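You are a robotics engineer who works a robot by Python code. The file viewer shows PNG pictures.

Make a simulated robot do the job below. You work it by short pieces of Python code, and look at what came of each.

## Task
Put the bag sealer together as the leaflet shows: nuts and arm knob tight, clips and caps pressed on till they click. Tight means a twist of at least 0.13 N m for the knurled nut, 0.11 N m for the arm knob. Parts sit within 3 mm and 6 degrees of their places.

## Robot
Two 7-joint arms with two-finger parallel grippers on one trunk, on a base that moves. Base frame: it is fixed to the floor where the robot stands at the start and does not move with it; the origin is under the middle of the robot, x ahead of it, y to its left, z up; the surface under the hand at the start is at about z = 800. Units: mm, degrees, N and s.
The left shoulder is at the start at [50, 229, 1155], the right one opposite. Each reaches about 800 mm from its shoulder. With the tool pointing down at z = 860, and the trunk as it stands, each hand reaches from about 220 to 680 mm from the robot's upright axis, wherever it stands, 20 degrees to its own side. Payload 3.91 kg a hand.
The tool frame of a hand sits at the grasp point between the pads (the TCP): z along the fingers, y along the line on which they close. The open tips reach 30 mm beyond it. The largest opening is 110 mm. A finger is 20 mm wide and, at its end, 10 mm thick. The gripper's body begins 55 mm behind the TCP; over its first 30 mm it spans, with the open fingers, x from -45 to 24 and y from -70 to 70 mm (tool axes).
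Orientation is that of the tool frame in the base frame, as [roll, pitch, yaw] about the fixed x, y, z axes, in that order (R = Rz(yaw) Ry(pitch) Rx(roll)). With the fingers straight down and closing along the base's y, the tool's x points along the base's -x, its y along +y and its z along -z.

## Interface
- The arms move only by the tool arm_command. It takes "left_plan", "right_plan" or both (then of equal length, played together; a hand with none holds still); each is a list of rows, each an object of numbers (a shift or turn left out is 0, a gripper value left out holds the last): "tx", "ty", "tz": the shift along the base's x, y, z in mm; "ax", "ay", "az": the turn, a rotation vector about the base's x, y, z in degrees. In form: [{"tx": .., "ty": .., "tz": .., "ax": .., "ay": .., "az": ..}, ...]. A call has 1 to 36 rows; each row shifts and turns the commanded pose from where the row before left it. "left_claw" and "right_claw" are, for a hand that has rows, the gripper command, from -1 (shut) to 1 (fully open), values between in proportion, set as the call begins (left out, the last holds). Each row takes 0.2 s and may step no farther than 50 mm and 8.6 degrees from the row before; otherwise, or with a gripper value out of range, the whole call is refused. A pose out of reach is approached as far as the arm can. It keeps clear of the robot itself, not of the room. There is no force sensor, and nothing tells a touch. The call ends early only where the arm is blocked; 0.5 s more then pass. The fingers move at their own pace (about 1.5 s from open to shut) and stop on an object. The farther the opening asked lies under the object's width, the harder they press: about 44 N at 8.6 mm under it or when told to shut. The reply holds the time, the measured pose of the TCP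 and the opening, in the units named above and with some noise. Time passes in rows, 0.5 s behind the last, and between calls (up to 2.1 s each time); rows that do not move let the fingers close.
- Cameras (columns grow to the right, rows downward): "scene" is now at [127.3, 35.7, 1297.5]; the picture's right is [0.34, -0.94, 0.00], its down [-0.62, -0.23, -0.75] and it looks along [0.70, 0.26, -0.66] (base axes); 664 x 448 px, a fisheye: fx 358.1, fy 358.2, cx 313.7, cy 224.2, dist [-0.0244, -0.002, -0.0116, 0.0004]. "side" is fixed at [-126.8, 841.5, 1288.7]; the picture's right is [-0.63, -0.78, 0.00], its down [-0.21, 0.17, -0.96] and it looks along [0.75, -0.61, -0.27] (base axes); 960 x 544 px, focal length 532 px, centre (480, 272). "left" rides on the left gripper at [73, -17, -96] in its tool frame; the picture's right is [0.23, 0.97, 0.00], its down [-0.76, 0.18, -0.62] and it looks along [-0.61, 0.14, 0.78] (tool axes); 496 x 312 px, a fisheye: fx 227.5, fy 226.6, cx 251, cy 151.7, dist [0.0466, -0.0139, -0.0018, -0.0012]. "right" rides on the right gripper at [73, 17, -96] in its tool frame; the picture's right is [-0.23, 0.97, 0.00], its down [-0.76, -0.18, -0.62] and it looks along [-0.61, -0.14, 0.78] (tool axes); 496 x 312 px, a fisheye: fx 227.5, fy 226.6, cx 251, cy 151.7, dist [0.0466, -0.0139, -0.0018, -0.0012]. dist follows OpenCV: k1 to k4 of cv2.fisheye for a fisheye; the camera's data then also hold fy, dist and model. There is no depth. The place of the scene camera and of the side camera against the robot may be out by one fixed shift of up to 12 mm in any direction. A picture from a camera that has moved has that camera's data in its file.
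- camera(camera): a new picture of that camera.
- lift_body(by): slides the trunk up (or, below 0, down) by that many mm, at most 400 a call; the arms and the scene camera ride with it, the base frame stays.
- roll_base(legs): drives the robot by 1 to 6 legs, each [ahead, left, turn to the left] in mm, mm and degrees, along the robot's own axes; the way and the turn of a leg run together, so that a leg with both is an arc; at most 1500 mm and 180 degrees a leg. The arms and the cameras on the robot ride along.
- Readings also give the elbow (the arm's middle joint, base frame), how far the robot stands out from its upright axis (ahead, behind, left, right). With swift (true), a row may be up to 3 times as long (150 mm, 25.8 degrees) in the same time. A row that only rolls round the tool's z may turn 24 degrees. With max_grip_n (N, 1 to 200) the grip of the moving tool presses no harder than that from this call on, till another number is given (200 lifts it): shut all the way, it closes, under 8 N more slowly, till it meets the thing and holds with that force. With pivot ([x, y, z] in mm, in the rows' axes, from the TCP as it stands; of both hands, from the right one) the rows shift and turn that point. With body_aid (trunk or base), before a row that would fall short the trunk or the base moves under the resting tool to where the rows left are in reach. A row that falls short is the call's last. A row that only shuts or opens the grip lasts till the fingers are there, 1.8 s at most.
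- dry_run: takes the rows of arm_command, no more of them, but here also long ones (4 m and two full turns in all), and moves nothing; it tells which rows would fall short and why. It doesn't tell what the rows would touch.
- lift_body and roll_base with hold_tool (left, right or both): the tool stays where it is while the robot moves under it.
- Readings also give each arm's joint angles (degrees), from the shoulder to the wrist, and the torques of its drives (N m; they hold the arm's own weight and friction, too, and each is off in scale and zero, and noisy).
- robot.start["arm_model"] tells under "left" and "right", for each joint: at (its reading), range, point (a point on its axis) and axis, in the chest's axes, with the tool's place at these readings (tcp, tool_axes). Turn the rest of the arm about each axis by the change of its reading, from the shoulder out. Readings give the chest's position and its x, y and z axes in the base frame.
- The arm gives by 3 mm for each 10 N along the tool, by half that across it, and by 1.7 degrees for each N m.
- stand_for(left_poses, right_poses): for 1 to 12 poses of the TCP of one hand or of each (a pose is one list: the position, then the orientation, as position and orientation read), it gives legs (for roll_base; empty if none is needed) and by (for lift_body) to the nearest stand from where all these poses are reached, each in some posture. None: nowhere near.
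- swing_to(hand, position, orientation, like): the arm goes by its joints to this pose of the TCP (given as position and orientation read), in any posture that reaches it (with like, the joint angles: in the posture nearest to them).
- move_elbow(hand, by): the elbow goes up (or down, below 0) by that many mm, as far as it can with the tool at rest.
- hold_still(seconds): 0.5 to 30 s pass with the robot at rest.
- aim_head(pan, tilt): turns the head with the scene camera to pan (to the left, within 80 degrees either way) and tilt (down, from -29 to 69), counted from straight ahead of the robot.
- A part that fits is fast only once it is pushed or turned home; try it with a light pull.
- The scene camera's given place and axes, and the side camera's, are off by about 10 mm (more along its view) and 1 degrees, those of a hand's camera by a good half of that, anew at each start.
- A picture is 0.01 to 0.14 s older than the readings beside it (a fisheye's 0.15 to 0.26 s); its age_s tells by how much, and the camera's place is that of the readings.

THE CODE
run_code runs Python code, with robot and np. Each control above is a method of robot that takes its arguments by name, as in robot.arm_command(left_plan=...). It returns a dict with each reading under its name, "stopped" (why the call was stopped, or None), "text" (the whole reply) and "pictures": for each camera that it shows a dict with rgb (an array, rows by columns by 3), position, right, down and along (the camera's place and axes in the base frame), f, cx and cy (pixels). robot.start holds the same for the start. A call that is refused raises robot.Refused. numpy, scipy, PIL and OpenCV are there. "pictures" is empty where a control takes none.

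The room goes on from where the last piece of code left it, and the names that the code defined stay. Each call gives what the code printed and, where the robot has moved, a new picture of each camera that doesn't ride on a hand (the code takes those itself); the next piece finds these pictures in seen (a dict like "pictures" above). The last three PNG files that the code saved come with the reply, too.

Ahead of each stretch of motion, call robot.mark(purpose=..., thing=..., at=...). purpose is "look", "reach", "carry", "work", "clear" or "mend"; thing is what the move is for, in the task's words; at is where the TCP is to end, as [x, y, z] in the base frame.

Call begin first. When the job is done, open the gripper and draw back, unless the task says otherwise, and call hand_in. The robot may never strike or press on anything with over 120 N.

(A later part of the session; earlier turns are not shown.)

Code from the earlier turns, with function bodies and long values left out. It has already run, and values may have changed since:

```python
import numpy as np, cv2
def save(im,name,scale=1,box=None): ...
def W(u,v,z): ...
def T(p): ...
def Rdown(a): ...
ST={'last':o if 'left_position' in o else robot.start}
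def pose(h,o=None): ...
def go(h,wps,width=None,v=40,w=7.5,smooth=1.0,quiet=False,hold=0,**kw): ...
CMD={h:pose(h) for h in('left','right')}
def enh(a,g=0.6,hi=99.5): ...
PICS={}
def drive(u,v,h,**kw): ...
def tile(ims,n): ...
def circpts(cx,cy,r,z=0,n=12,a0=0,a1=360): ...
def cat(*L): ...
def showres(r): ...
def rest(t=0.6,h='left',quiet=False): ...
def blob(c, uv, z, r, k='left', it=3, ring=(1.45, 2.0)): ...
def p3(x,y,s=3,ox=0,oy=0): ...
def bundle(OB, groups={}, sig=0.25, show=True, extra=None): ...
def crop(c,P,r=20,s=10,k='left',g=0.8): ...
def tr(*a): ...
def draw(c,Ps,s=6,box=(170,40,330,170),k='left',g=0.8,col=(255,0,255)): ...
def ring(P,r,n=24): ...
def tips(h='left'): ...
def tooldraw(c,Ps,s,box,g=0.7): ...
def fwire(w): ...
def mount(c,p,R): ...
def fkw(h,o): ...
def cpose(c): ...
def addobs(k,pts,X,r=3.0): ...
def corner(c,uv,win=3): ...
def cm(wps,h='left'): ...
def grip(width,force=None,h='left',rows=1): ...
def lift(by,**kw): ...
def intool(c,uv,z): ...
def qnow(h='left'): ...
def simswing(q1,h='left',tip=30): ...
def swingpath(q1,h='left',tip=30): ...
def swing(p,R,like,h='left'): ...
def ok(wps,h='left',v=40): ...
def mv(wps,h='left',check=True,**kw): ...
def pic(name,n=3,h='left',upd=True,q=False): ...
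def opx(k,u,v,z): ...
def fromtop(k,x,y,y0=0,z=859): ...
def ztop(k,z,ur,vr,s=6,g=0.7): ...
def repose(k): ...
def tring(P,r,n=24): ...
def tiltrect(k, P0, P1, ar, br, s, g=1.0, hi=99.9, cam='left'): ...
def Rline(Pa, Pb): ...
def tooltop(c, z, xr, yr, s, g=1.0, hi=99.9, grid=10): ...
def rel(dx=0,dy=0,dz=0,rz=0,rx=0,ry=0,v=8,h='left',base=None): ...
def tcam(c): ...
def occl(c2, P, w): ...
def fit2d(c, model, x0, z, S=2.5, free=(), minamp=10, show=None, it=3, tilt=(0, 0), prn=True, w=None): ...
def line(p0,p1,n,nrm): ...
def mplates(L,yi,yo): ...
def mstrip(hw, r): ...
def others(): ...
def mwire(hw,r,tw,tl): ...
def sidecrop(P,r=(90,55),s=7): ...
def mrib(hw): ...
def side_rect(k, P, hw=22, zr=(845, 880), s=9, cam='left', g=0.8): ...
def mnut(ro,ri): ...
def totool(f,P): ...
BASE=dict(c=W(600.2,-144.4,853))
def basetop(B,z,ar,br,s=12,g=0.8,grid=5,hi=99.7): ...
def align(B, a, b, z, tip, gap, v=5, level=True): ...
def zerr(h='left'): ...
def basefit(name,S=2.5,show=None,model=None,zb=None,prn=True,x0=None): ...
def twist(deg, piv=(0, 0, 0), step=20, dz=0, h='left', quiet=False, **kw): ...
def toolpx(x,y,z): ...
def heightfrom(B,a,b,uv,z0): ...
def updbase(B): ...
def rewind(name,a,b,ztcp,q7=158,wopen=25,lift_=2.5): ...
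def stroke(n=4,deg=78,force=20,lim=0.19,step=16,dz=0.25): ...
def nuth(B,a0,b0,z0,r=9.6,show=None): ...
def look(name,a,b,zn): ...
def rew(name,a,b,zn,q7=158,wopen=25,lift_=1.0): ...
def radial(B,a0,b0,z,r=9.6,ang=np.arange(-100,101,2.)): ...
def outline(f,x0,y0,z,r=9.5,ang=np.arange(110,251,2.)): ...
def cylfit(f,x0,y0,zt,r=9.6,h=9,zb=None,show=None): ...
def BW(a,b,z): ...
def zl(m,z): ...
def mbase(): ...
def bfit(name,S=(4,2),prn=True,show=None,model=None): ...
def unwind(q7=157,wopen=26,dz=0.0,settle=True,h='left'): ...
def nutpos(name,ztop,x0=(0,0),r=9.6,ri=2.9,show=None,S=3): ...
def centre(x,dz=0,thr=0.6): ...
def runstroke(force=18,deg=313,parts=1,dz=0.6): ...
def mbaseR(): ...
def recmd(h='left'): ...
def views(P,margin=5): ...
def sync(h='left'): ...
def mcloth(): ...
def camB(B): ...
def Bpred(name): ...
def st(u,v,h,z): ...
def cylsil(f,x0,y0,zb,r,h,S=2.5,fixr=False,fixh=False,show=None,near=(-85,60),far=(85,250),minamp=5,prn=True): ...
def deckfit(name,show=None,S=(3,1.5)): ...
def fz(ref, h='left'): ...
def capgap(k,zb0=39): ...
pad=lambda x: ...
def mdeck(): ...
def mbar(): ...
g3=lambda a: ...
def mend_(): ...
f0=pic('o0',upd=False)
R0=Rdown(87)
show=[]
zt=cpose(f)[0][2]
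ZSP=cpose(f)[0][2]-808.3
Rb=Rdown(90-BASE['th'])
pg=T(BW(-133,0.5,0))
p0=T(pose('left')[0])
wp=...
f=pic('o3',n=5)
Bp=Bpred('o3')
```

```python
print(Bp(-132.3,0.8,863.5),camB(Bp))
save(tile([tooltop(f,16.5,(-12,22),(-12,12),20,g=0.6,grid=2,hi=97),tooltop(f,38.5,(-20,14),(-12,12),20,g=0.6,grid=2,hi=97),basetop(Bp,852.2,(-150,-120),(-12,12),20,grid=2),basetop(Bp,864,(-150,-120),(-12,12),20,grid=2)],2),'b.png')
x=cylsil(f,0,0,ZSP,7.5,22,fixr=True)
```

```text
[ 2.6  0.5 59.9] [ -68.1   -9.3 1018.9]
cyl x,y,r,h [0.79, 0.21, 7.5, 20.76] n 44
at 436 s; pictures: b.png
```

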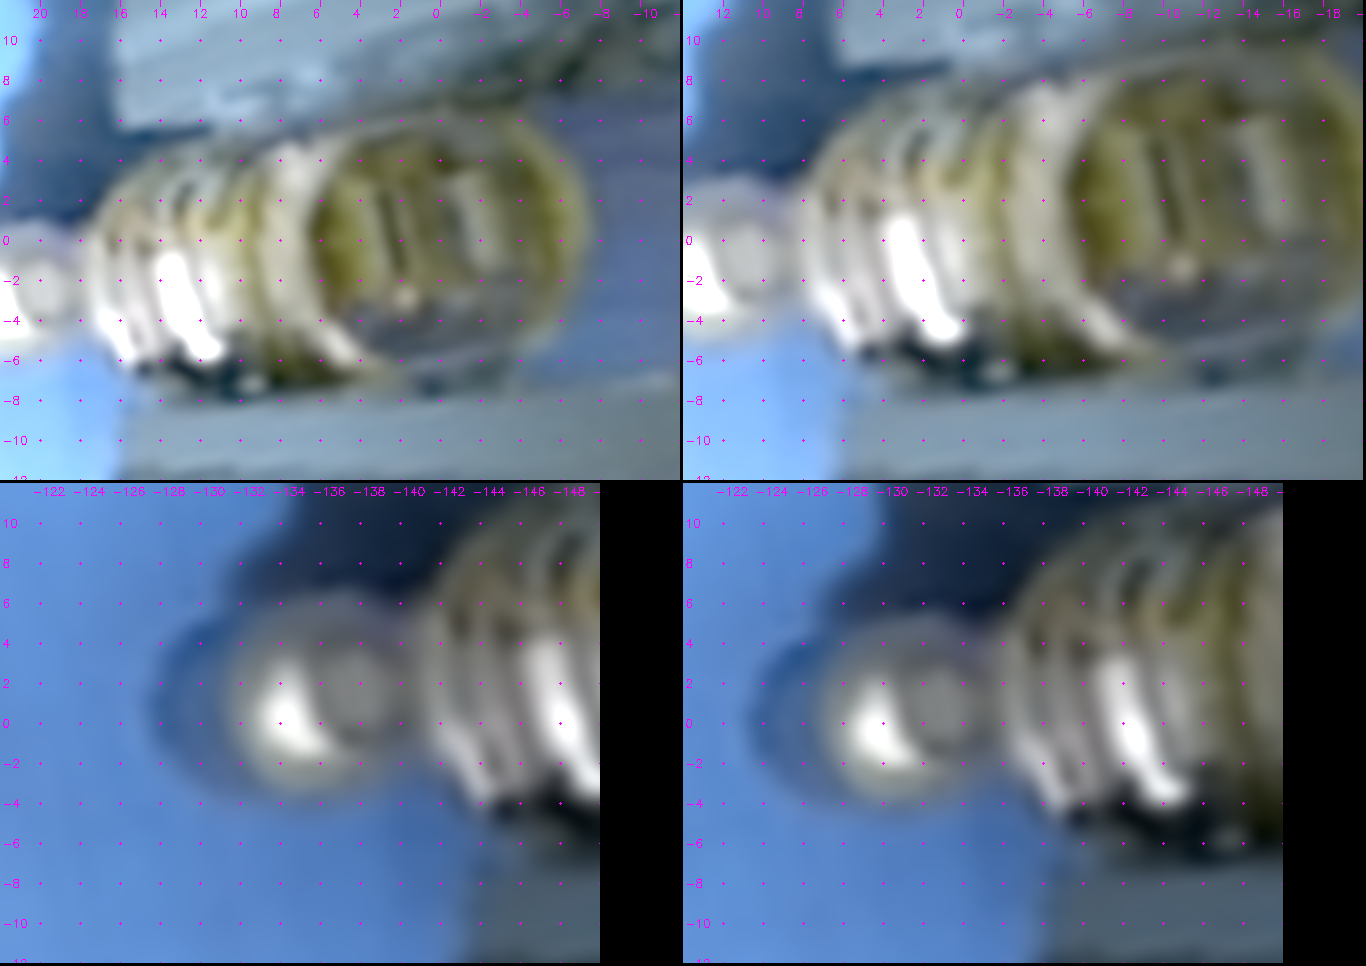

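```python
def marker(f,B,a=-100,b=0,z=867.3):
    t=B(a,b,z);x=fit2d(f,lambda:cat(circpts(0,0,9.6,n=36),circpts(0,0,2.9,n=12)),[t[0],t[1],0],t[2],S=4,minamp=4,prn=False);return np.array([x[0],x[1],t[2]])
n3=marker(f,Bp,-97);d3=Bp(-132.3,0.7,863.5)-n3;print(n3,d3)
go('left',[rel(2.1,0.4,17,v=10)],hold=3)
f=pic('o4');Bp=Bpred('o4');n4=marker(f,Bp,-97);print(n4,n4+d3,Bp(-132.3,0.7,863.5))
save(basetop(Bp,852.2,(-150,-85),(-45,45),8),'b.png')
```

```text
[35.3  0.3 56. ] [-32.7   0.2   3.9]
t=437.7 uvz=[ 595.4 -276.4  906.2] err=[ 1.  -2.1 -1.6] rerr=[-0.19, 0.11, -0.15] yaw=87.00 w=14.6 q=[86.0, 39.7, -73.7, 61.4, 80.8, -100.3, 2.1] elb=[ 599.5   21.5 1043.6] tq=[15.47, -0.22, 4.74, 1.14, 0.01, -0.12, -0.06] stop=None
[o4] uvz=[595.16, -277.32, 906.0] yaw=87.20 lean(u,v)=[-0.15, -0.18] off=[ 0.8 -2.9 -1.8] cam-read=[-0.8 -0.8 -0.6]
[32.5 -1.1 38.6] [-0.2 -0.9 42.5] [-0.2 -1.6 42.5]
at 438 s; pictures: scene, side, b.png
```

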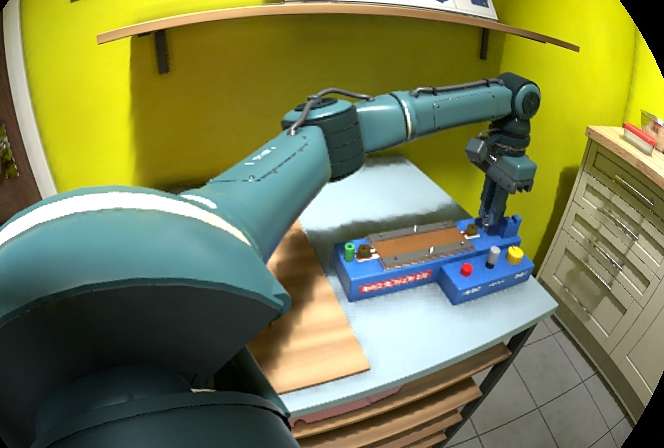

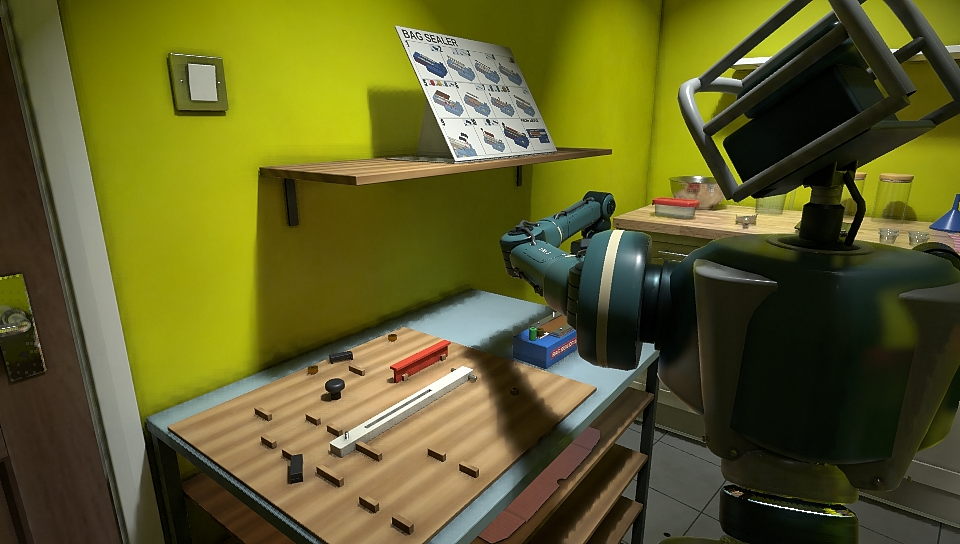

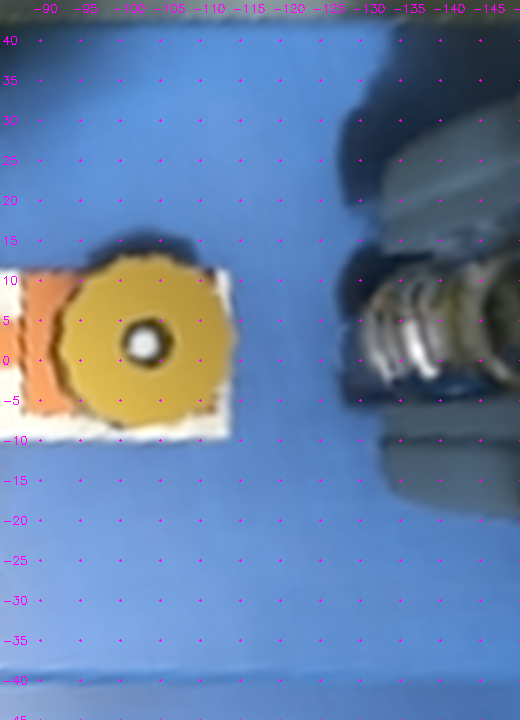

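```python
ref=ST['last']['left_joint torques']
go('left',[rel(-0.7,-1.1,1.5),rel(-0.7,-1.1,10,v=6)],hold=2)
F=fz(ref);print(F,zerr())
if F[2]<3:
    go('left',[rel(0,0,6.5,v=6)],hold=3);print(fz(ref),zerr())
f=pic('o5',upd=False);Bp=Bpred('o5');n5=marker(f,Bp,-97);print(n5,n5+d3)
save(enh(f['rgb'],0.6),'a.png',scale=4,box=(170,20,330,160))
```

```text
t=438.8 uvz=[ 593.4 -277.5  896.3] err=[ 0.2 -2.5 -1.5] rerr=[-0.2, 0.01, -0.15] yaw=87.00 w=14.6 q=[84.9, 39.6, -73.8, 61.6, 80.4, -99.2, 2.4] elb=[ 600.6   19.6 1038.9] tq=[15.69, 0.24, 4.81, 1.65, 0.41, -0.1, -0.02] stop=None
[ 1.4 -0.5 -0.6] -1.4999999999998863
t=439.9 uvz=[ 593.3 -277.7  891.3] err=[ 0.  -2.6  0. ] rerr=[-0.19, 0.11, -0.15] yaw=87.00 w=14.6 q=[84.3, 39.7, -73.8, 61.6, 80.2, -98.7, 2.3] elb=[ 602.8   21.4 1038.2] tq=[15.51, 0.34, 4.35, 1.07, 0.07, -0.24, -0.03] stop=None
[-0.1 -0.8  0.2] 1.1368683772161603e-13
[o5] uvz=[593.13, -278.36, 891.0] yaw=87.10 lean(u,v)=[-0.18, -0.19] off=[-0.1 -3.3 -0.3] cam-read=[-0.6 -0.4 -0.8]
[35.2 -0.1 23.6] [ 2.5  0.1 27.5]
at 440 s; pictures: scene, side, a.png
```

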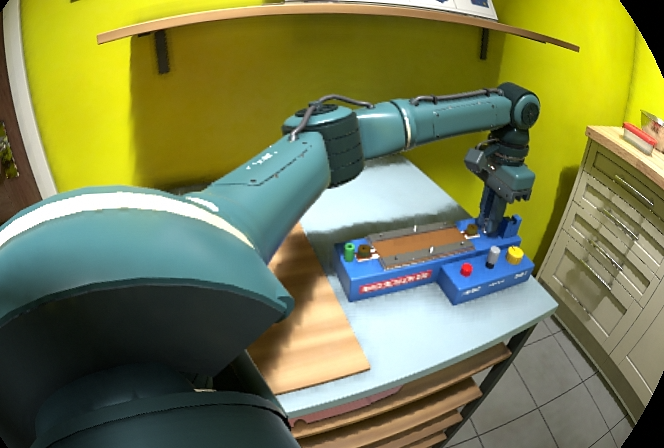

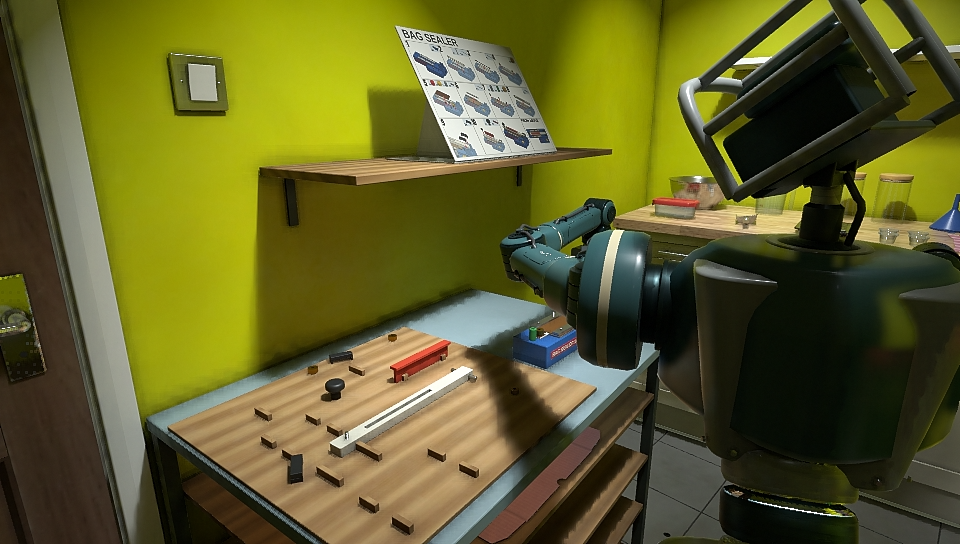

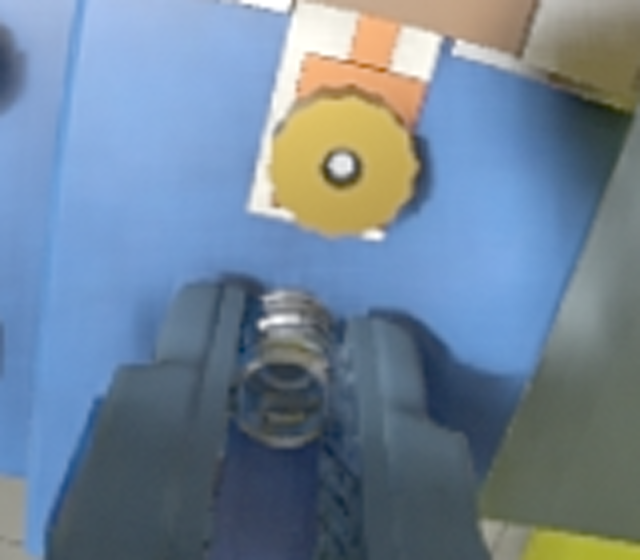

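```python
go('left',[rel(0,0,2.0,v=5)],hold=1);print(fz(ref))
robot.mark(purpose='clear',thing='spring',at=[float(x) for x in W(593,-277,915)])
go('left',[],width=28,hold=2,quiet=True)
f0=pic('o6',upd=False,q=True)
sync();p0=T(pose('left')[0])
robot.mark(purpose='reach',thing='knurled nut',at=[float(x) for x in W(907,83.5,842.3)])
wp=[(W(p0[0],p0[1]+1,914),None,15),(W(630,-240,918),Rdown(95),35),(W(700,-160,900),Rdown(120),45),(W(885,60,876),Rdown(175),45),(W(906,82,864),Rdown(180),20),(W(906,82,843),Rdown(180),12)]
mv(wp,hold=3,width=33)
show=[]
x,zt=nutpos('p1',820.3,show=show,S=5)
f=PICS['p1']
save(tile([enh(f0['rgb'],0.7),enh(f['rgb'],0.7)],1),'a.png',scale=2)
save(tooltop(f,zt,(-25,25),(-20,20),12,g=0.7,grid=5),'b.png')
```

```text
t=440.4 uvz=[ 593.3 -277.5  891.3] err=[ 0.1 -2.4  2. ] rerr=[-0.5, 0.03, -0.05] yaw=87.10 w=14.6 q=[84.2, 39.9, -73.7, 61.9, 80.2, -98.5, 2.4] elb=[ 601.9   19.2 1037.3] tq=[13.35, 1.57, 3.69, 1.28, 0.14, -0.56, -0.02] stop=None
[ 0.1 -2.8  2.8]
t=445.7 uvz=[905.1  82.9 843.4] err=[-0.6  0.1  0.6] rerr=[-0.3, 0.1, -0.2] yaw=179.80 w=33.3 q=[64.4, 87.0, -69.2, 53.1, 92.1, -85.2, 40.2] elb=[ 665.9  262.6 1058.2] tq=[6.41, 9.1, 4.38, -0.07, 0.04, -0.04, -0.01] stop=None
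  [p1] nut in tool [-0.67, 0.61] z 23.2 tcp z 843.4 zerr 0.6
at 446 s; pictures: scene, side, a.png, b.png
```

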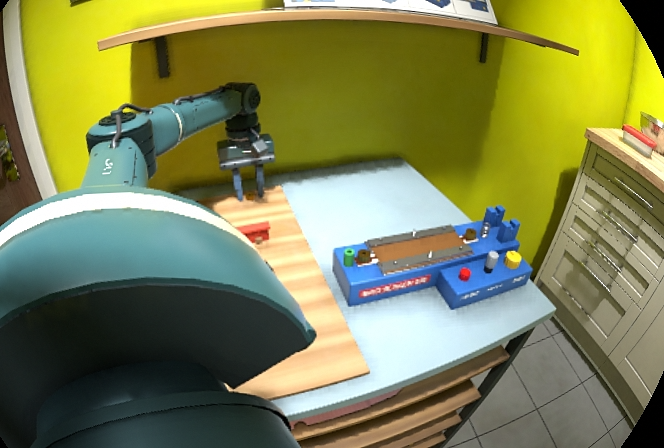

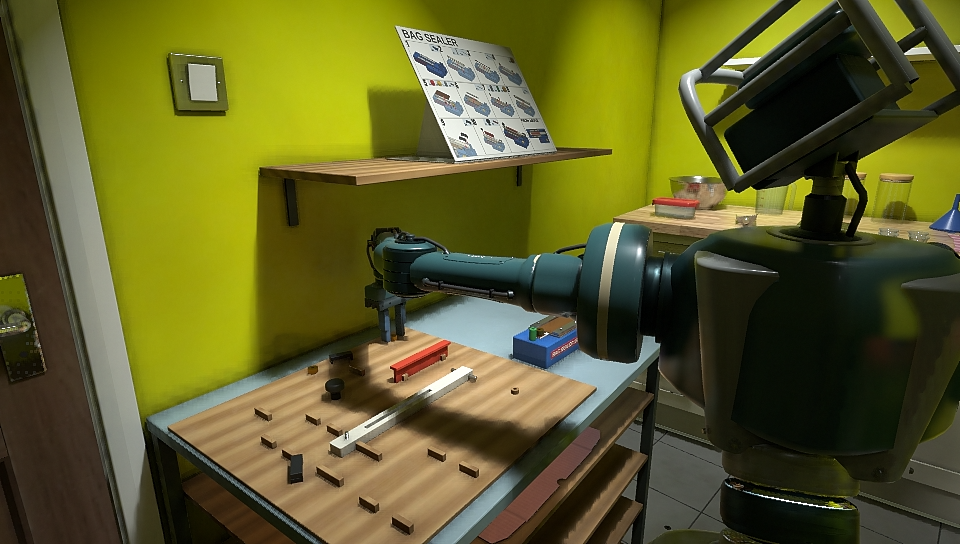

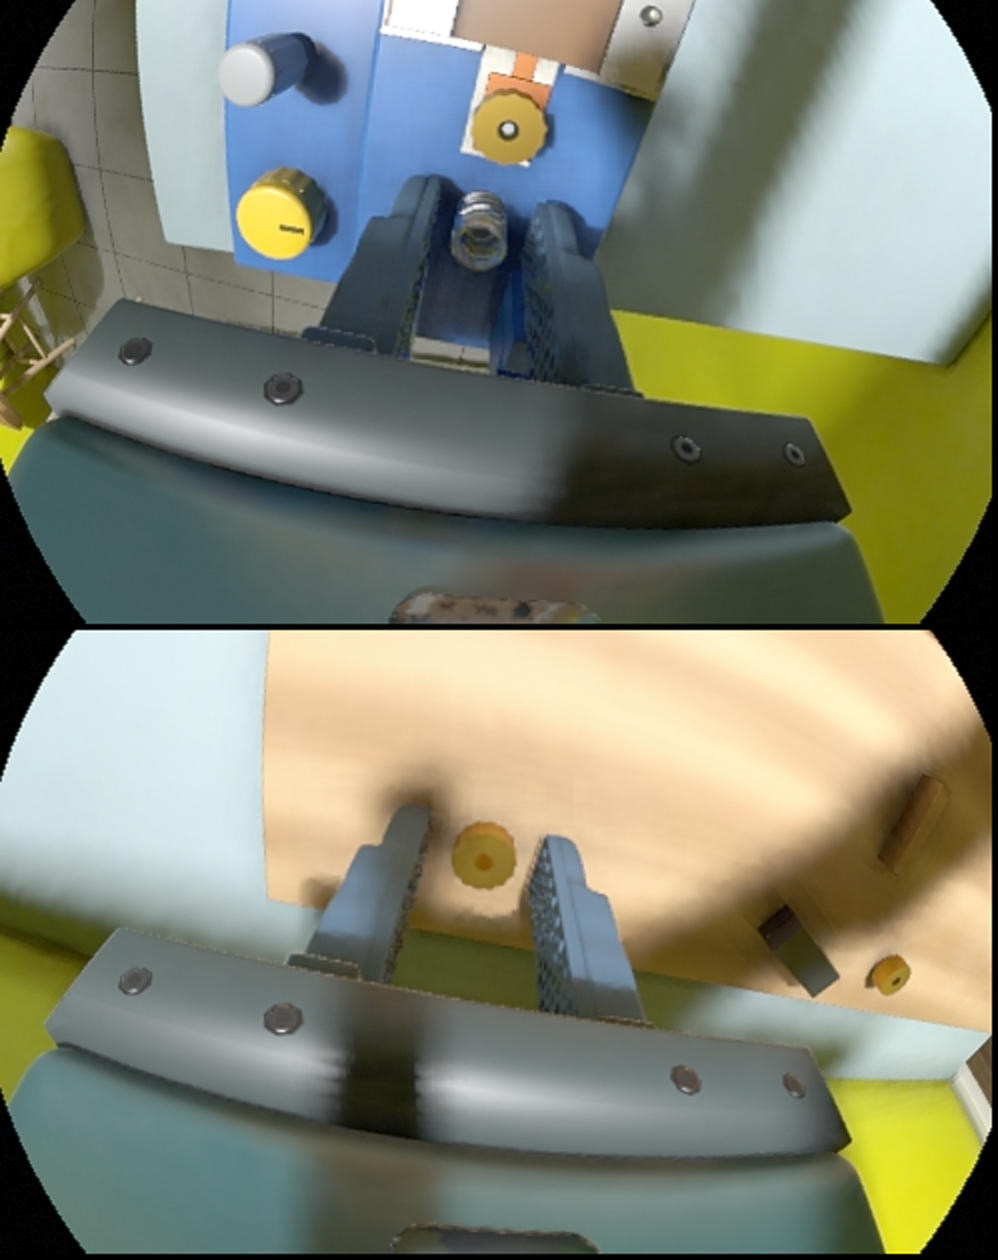

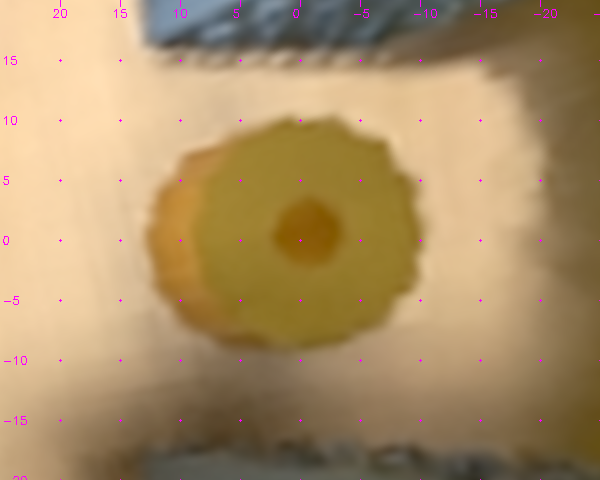

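```python
centre(x,dz=1.0)
go('left',[],width=0,hold=1,max_grip_n=18)
xn,zn=nutpos('p2',820.3)
sync()
sR=T(BW(0.3,28.5,0));print(sR)
robot.mark(purpose='carry',thing='knurled nut',at=[float(x) for x in BW(0.3,28.5,897)])
p0=T(pose('left')[0])
wp=[(W(p0[0],p0[1],860),None,15),(W(870,55,880),Rdown(188),35),(W(710,-80,902),Rdown(226),45),(W(650,-128,926),Rdown(244),35),(W(sR[0]+0.5,sR[1]+2.5,927),Rdown(248),20)]
mv(wp,hold=3)
f=pic('p3',n=5);Bp=Bpred('p3')
save(enh(f['rgb'],0.7),'a.png',scale=2)
save(tile([basetop(Bp,859.5,(-30,30),(5,50),12),basetop(Bp,871,(-30,30),(5,50),12)],1),'b.png');print(camB(Bp))
```

```text
t=447.8 uvz=[904.8  83.4 842.8] err=[-1.6 -0.   1. ] rerr=[-0.3, 0.1, -0.2] yaw=179.80 w=19.1 q=[64.2, 87.1, -69.4, 53.0, 92.3, -85.0, 40.0] elb=[ 665.9  262.6 1058.2] tq=[5.61, 9.4, 4.56, -0.13, 0.02, -0.01, -0.03] stop=None
  [p2] nut in tool [-0.6, -0.35] z 22.5 tcp z 842.8 zerr 1.0
[ 627.8 -146.5    0. ]
t=451.1 uvz=[ 626.2 -143.2  926.9] err=[-1.8 -0.   0.1] rerr=[-0.22, -0.02, -0.3] yaw=-112.30 w=19.0 q=[78.9, 65.6, -65.9, 93.0, 85.9, -103.9, 168.4] elb=[ 662.8  145.8 1045.4] tq=[11.3, 1.88, 5.36, 0.63, 0.02, -0.02, -0.03] stop=None
[p3] uvz=[626.69, -143.66, 926.83] yaw=-112.11 lean(u,v)=[0.16, -0.29] off=[-1.3 -0.4  0. ] cam-read=[ 0.7  0.1 -0.3]
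[ -62.6   15.  1022.8]
at 451 s; pictures: scene, side, a.png, b.png
```

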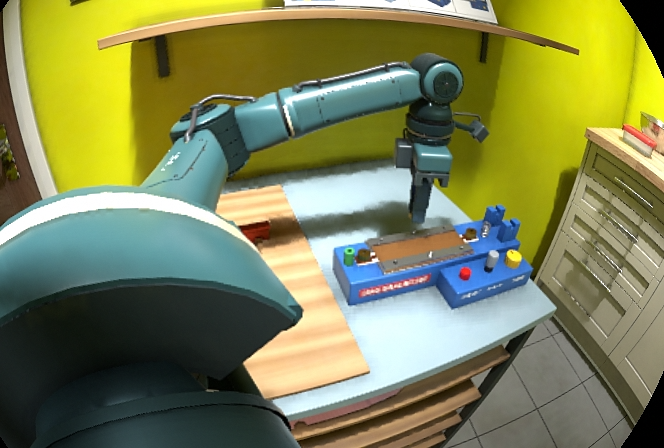

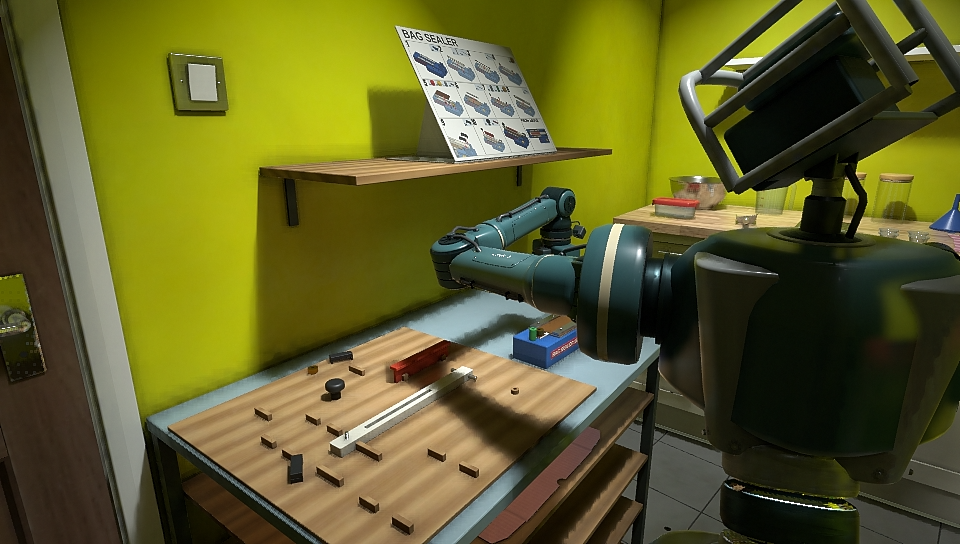

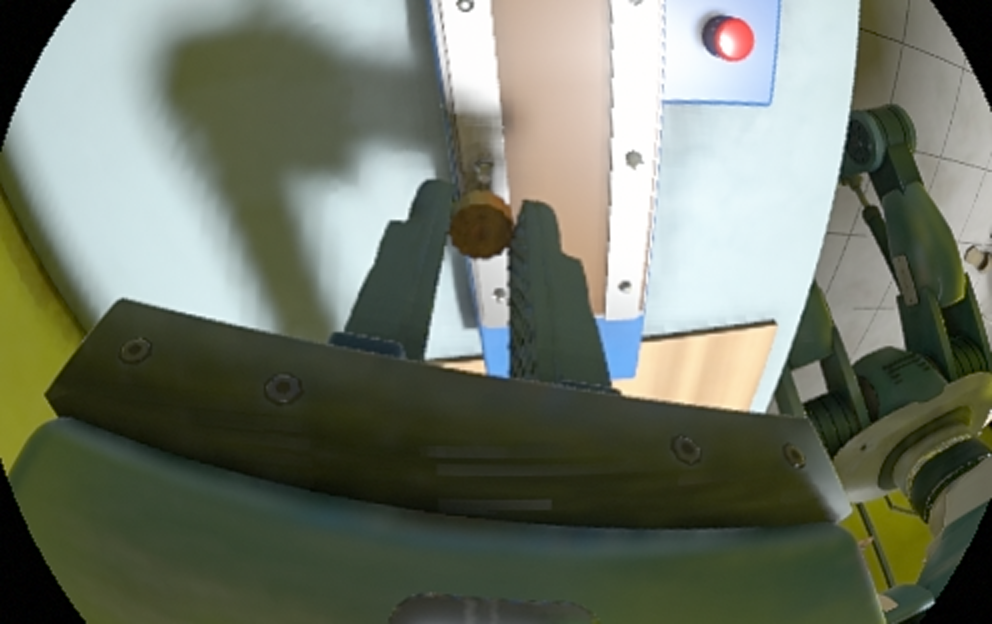

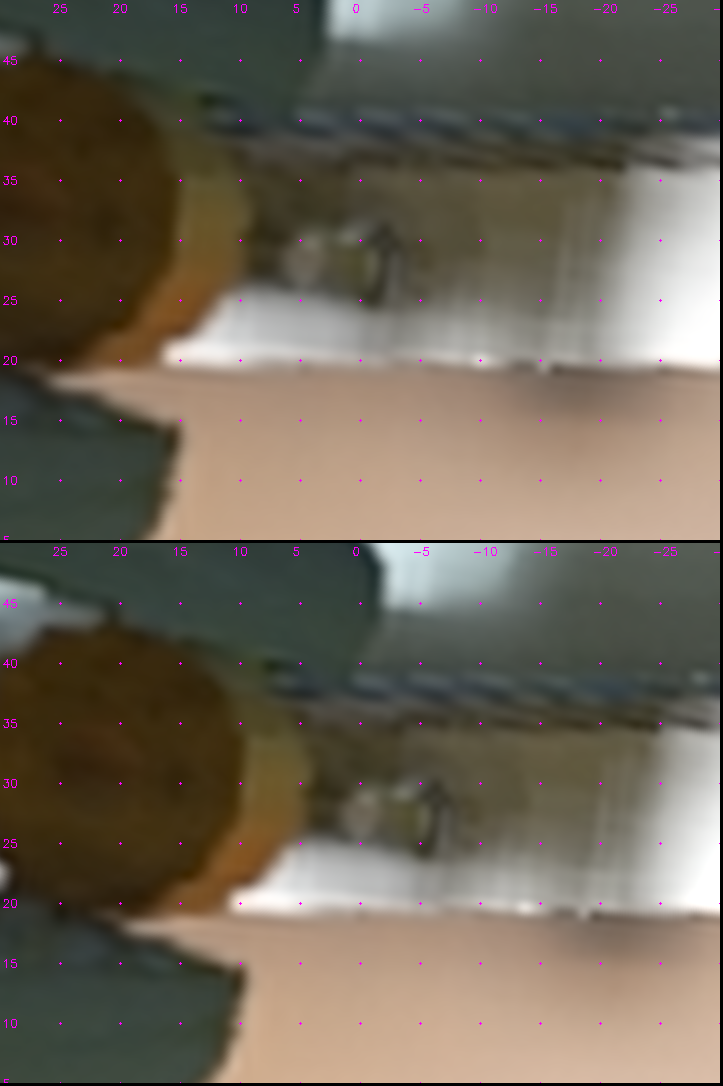

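```python
save(tile([basetop(Bp,859.5,(-8,12),(20,36),28,grid=2,hi=85),basetop(Bp,871,(-12,8),(20,36),28,grid=2,hi=85),basetop(Bp,859.5,(-8,12),(-36,-20),28,grid=2,g=1.5),basetop(Bp,871,(-12,8),(-36,-20),28,grid=2,g=1.5)],2),'b.png')
print(Bp(0,27.5,871),Bp(0,-28.5,871))
x=fit2d(f,lambda:cat(circpts(0,0,9.6,n=36,a0=70,a1=290),circpts(0,0,2.9,n=12)),[-0.6,-0.3,0],zn,S=2,minamp=3)
```

```text
[ 2.6 -1.  55.8] [21.1 51.9 55.7]
fit [-0.5, -0.42, 1.82] +- [0.1, 0.07, 3.05] n 28 med px 0.13
at 451 s; pictures: b.png
```

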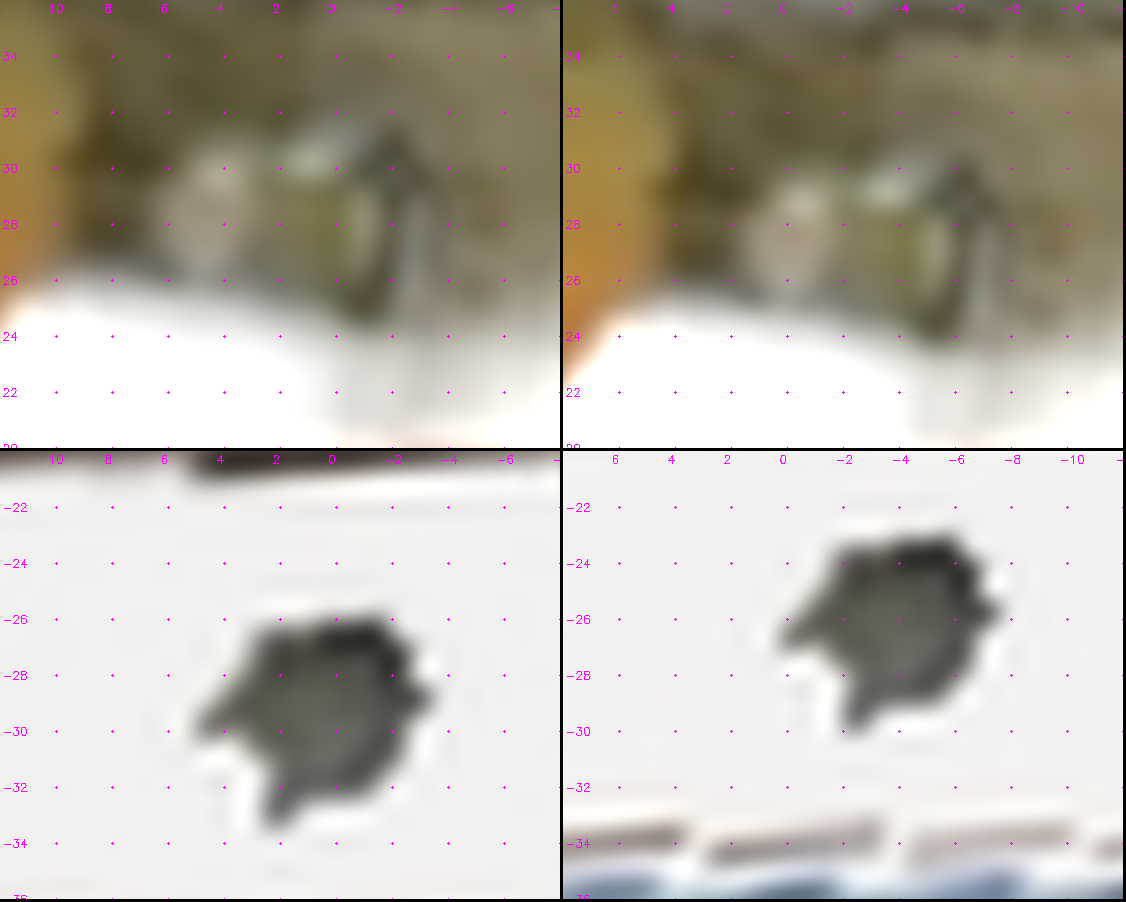

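```python
def mbars(): return cat(line((-50,-20.6),(72,-20.6),30,(0,1)),line((-50,-36.6),(72,-36.6),30,(0,-1)),line((-50,20),(-15,20),10,(0,-1)),line((80,-34),(80,-23),8,(1,0)),line((80,23),(80,33),8,(1,0)),circpts(-60,28,2.8,n=10),circpts(60,28,2.8,n=10),circpts(-60,-28.6,2.8,n=10),circpts(60,-28.6,2.8,n=10))
B3=basefit('p3',S=2,model=mbars,zb=859.5);d3=Bp(0.2,27.5,871)-B3(0,28,871);print(d3)
go('left',[rel(2.9,-0.55,17.5,v=10)],hold=3)
f=pic('p4');B4=basefit('p4',S=2,model=mbars,zb=859.5);print(B4(0,28,871)+d3,Bpred('p4')(0.2,27.5,871))
save(tile([basetop(B3,859.5,(-70,90),(-45,45),6),basetop(B4,859.5,(-70,90),(-45,45),6)],1),'b.png')
```

```text
fit [12.06, 25.22, 160.86] +- [0.11, 0.05, 0.05] n 79 med px 0.13
  [p3] base centre [598.97, -145.68, 855.2] turn vs table 2.97
[-0.5  0.4 -0. ]
t=452.4 uvz=[ 626.7 -146.2  909. ] err=[-0.7 -0.1 -0.3] rerr=[-0.22, -0.02, -0.3] yaw=-112.30 w=19.0 q=[77.9, 65.7, -68.3, 92.9, 85.3, -100.5, 168.3] elb=[ 664.   148.  1044.2] tq=[11.07, 2.3, 5.45, 0.87, 0.04, -0.01, -0.01] stop=None
[p4] uvz=[627.76, -146.47, 908.83] yaw=-112.06 lean(u,v)=[0.16, -0.21] off=[ 0.4 -0.4 -0.5] cam-read=[ 1.9  0.5 -0.5]
fit [9.55, 26.03, 160.75] +- [0.07, 0.04, 0.04] n 82 med px 0.14
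  [p4] base centre [600.18, -145.72, 855.2] turn vs table 2.81
[-0.1 -0.1 37.8] [ 0.4  1.  37.8]
at 452 s; pictures: scene, side, b.png
```

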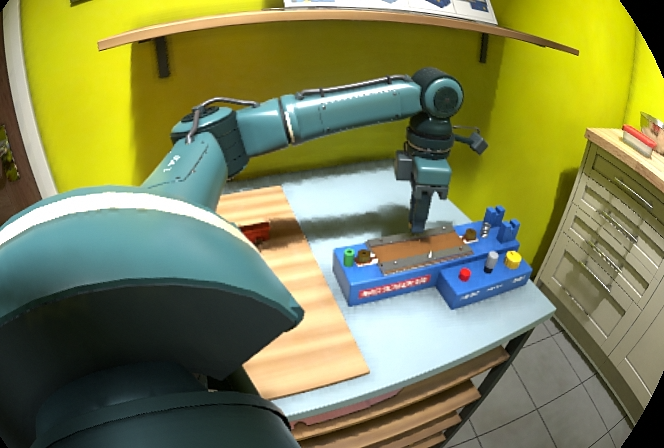

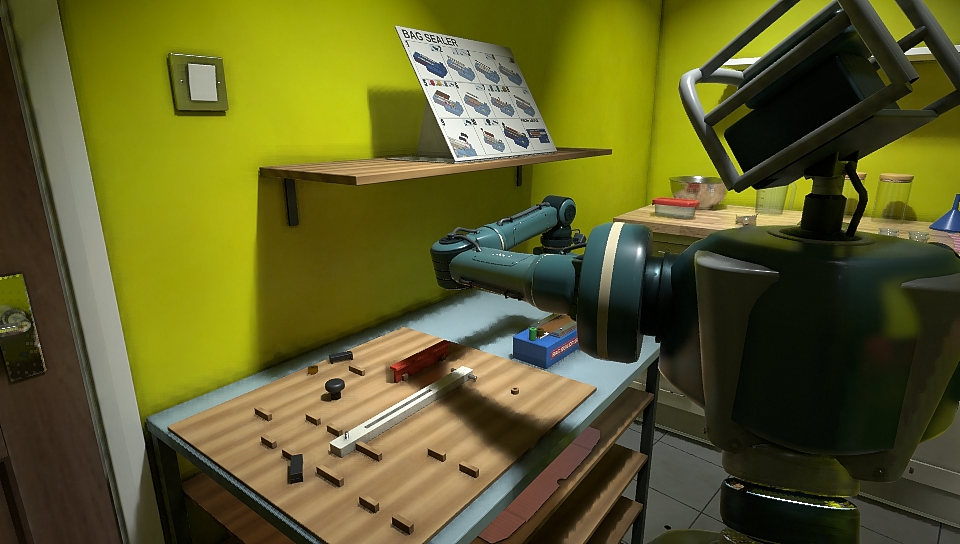

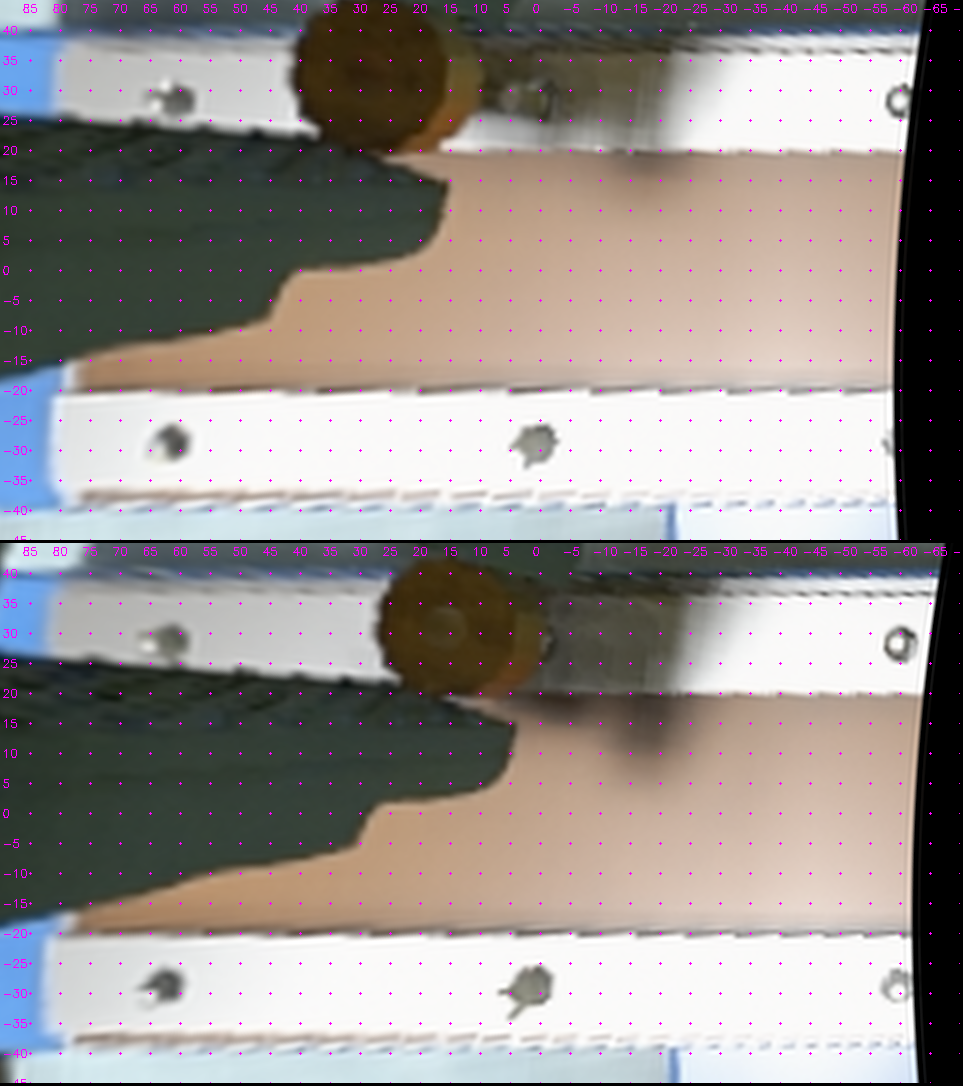

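```python
ref=ST['last']['left_joint torques']
go('left',[rel(0.3,0.3,2),rel(0.3,0.3,8.5,v=6)],hold=2)
F=fz(ref);print(F,zerr())
if F[2]<2 and zerr()<1.2:
    go('left',[rel(0,0,5,v=6)],hold=3);print(fz(ref),zerr())
f=pic('p5',upd=False)
save(enh(f['rgb'],0.6),'a.png',scale=4,box=(170,40,330,180))
```

```text
t=453.3 uvz=[ 626.3 -147.5  900.3] err=[-0.7 -1.2 -0.5] rerr=[-0.22, -0.02, -0.3] yaw=-112.30 w=19.0 q=[76.9, 65.7, -68.6, 92.7, 84.9, -99.4, 168.1] elb=[ 660.5  149.2 1040.2] tq=[11.33, 3.64, 5.25, 0.65, -0.28, -0.13, 0.01] stop=None
[-1.7 -0.6 -0.2] -0.4999999999998863
t=454.2 uvz=[ 626.8 -146.4  899.3] err=[-0.3 -0.1  3.5] rerr=[-0.13, -0.05, -0.3] yaw=-112.30 w=19.0 q=[76.7, 65.6, -68.6, 92.6, 84.8, -99.3, 168.0] elb=[ 660.5  149.2 1040.2] tq=[9.04, 3.91, 4.13, -0.24, -0.73, -0.4, 0.0] stop=None
[-4.1 -1.2  4.2] 3.5000000000001137
[p5] uvz=[627.06, -146.53, 899.11] yaw=-112.06 lean(u,v)=[0.08, -0.16] off=[ 0.  -0.3  3.3] cam-read=[ 0.3  0.6 -0.6]
at 454 s; pictures: scene, side, a.png
```

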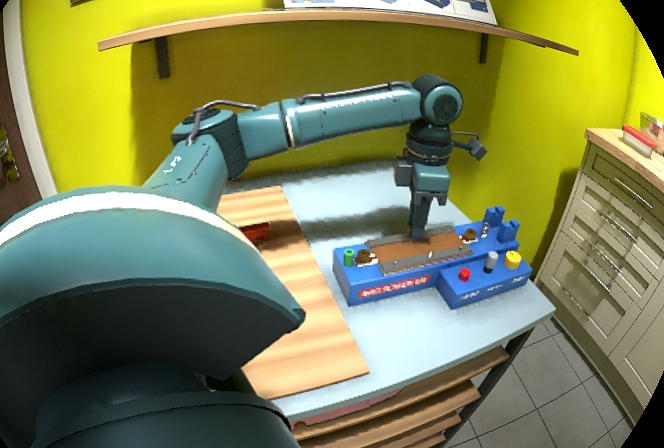

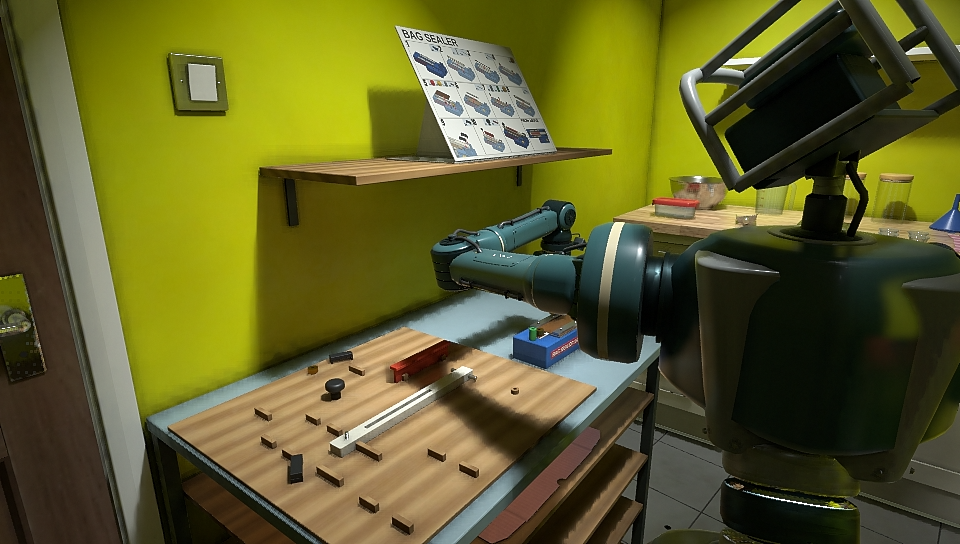

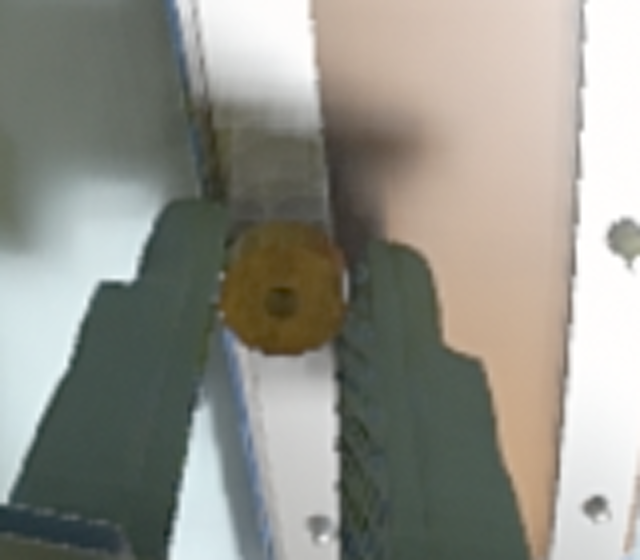

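```python
robot.mark(purpose='work',thing='knurled nut',at=[float(x) for x in W(626.5,-146.5,894)])
p,R=CMD['left']
go('left',[(p+W(-0.6,-0.2,0.5),R,5)],quiet=True)
twist(160,piv=(-0.5,-0.4,0),step=23,dz=0.3);print(fz(ref))
twist(165,piv=(-0.5,-0.4,0),step=23,dz=0.3);print(fz(ref))
rest(0.5)
f=pic('p6',upd=False)
save(enh(f['rgb'],0.6),'a.png',scale=4,box=(170,40,330,180))
```

```text
twist 160: t=456.5 J7=8.0 tq567=[-0.79, 0.98, -0.06] err=[-0.1  1.6  1.4] z=897.4 yawerr=-0.10 w=19.1
[-2.8  5.8  6.2]
twist 165: t=458.5 J7=-156.7 tq567=[-0.26, 0.67, 0.02] err=[1.9 0.  1.6] z=897.3 yawerr=-0.00 w=19.0
[-1.1  3.5  2.9]
t=459.0 uvz=[ 628.6 -146.7  897.2] err=[1.9 0.  1.5] rerr=[0.09, -0.39, -0.0] yaw=-77.00 w=19.0 q=[78.0, 65.7, -71.4, 92.4, 85.1, -98.1, -156.7] elb=[ 658.5  147.9 1049.3] tq=[10.07, 1.84, 4.79, 0.53, -0.29, 0.66, 0.01] stop=None
[p6] uvz=[628.54, -147.38, 897.56] yaw=-76.82 lean(u,v)=[0.27, 0.14] off=[ 1.8 -0.6  1.9] cam-read=[-0.5 -0.4  0.5]
at 459 s; pictures: scene, side, a.png
```

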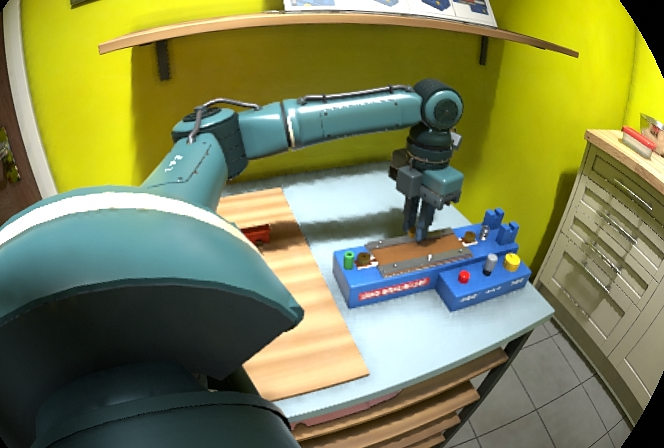

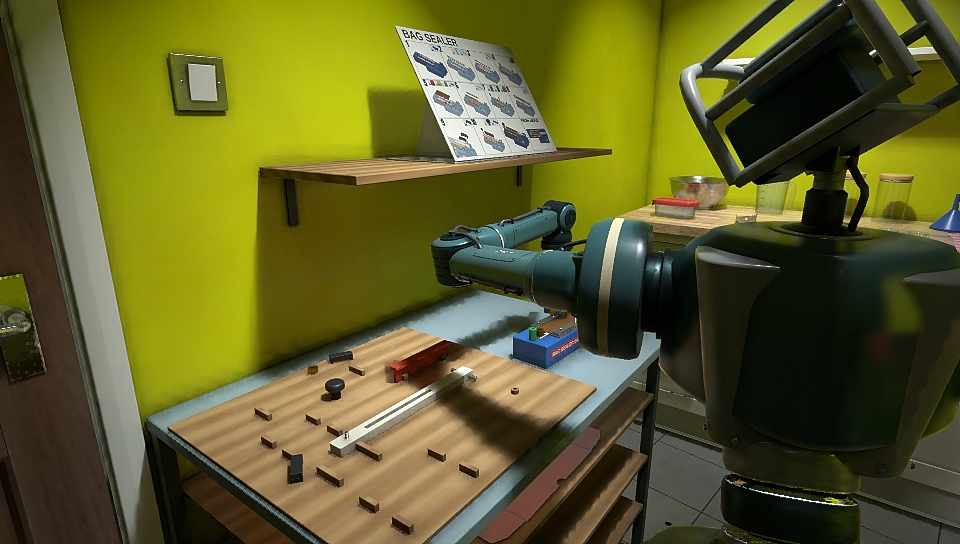

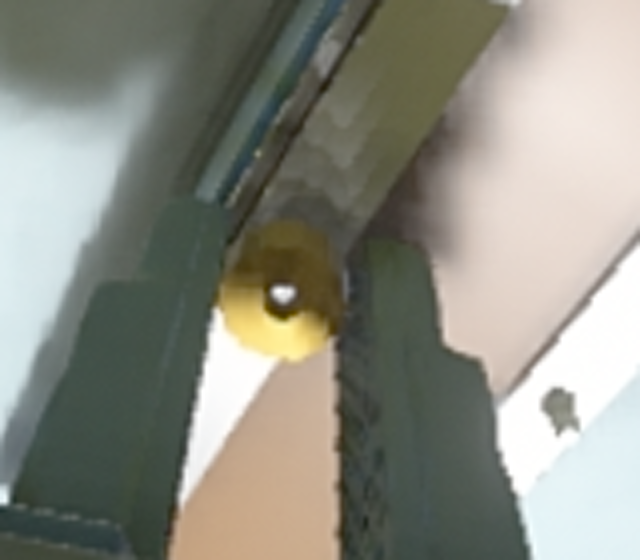

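```python
ztop=874.8
for i in range(2):
    unwind(q7=158)
    x,zt=nutpos('p7_%d'%i,ztop)
    B=basefit('p7_%d'%i,S=2.5,model=mbars,zb=859.5,prn=False)
    print('   nut h',nuth(B,0.3,28.2,ztop))
    centre(x,dz=zt-22.3 if abs(zt-22.3)>1 else 0)
    runstroke(18,316,dz=0.7);ztop-=0.7
    print('   F',fz(ref))
```

```text
[p7_0] nut in tool [-1.86, 0.95] z 20.4 tcp z 895.0 zerr -0.7
  [p7_0] base centre [599.45, -144.72, 855.2] turn vs table 2.86
   nut h (np.float64(873.9758055871121), array([ 0. ,  0.1, -0. ]))
  grip w 19.6
twist 316.0: t=468.0 J7=-158.1 tq567=[0.22, -0.85, -0.07] err=[ 0.9 -1.6 -0.3] z=896.6 yawerr=-0.20 w=19.5
   F [-0.4 -4.8 -0.9]
  [p7_1] nut in tool [0.66, -0.44] z 22.7 tcp z 896.7 zerr -0.2
  [p7_1] base centre [600.47, -143.62, 855.2] turn vs table 2.96
   nut h (np.float64(870.9229212065283), array([-0. , -0.3,  0. ]))
  grip w 19.0
twist 316.0: t=477.4 J7=-158.6 tq567=[-0.82, 0.41, -0.04] err=[ 1.  -1.1  0.7] z=896.9 yawerr=-0.50 w=19.0
   F [-3.8  2.4 -2.8]
at 477 s; pictures: scene, side
```

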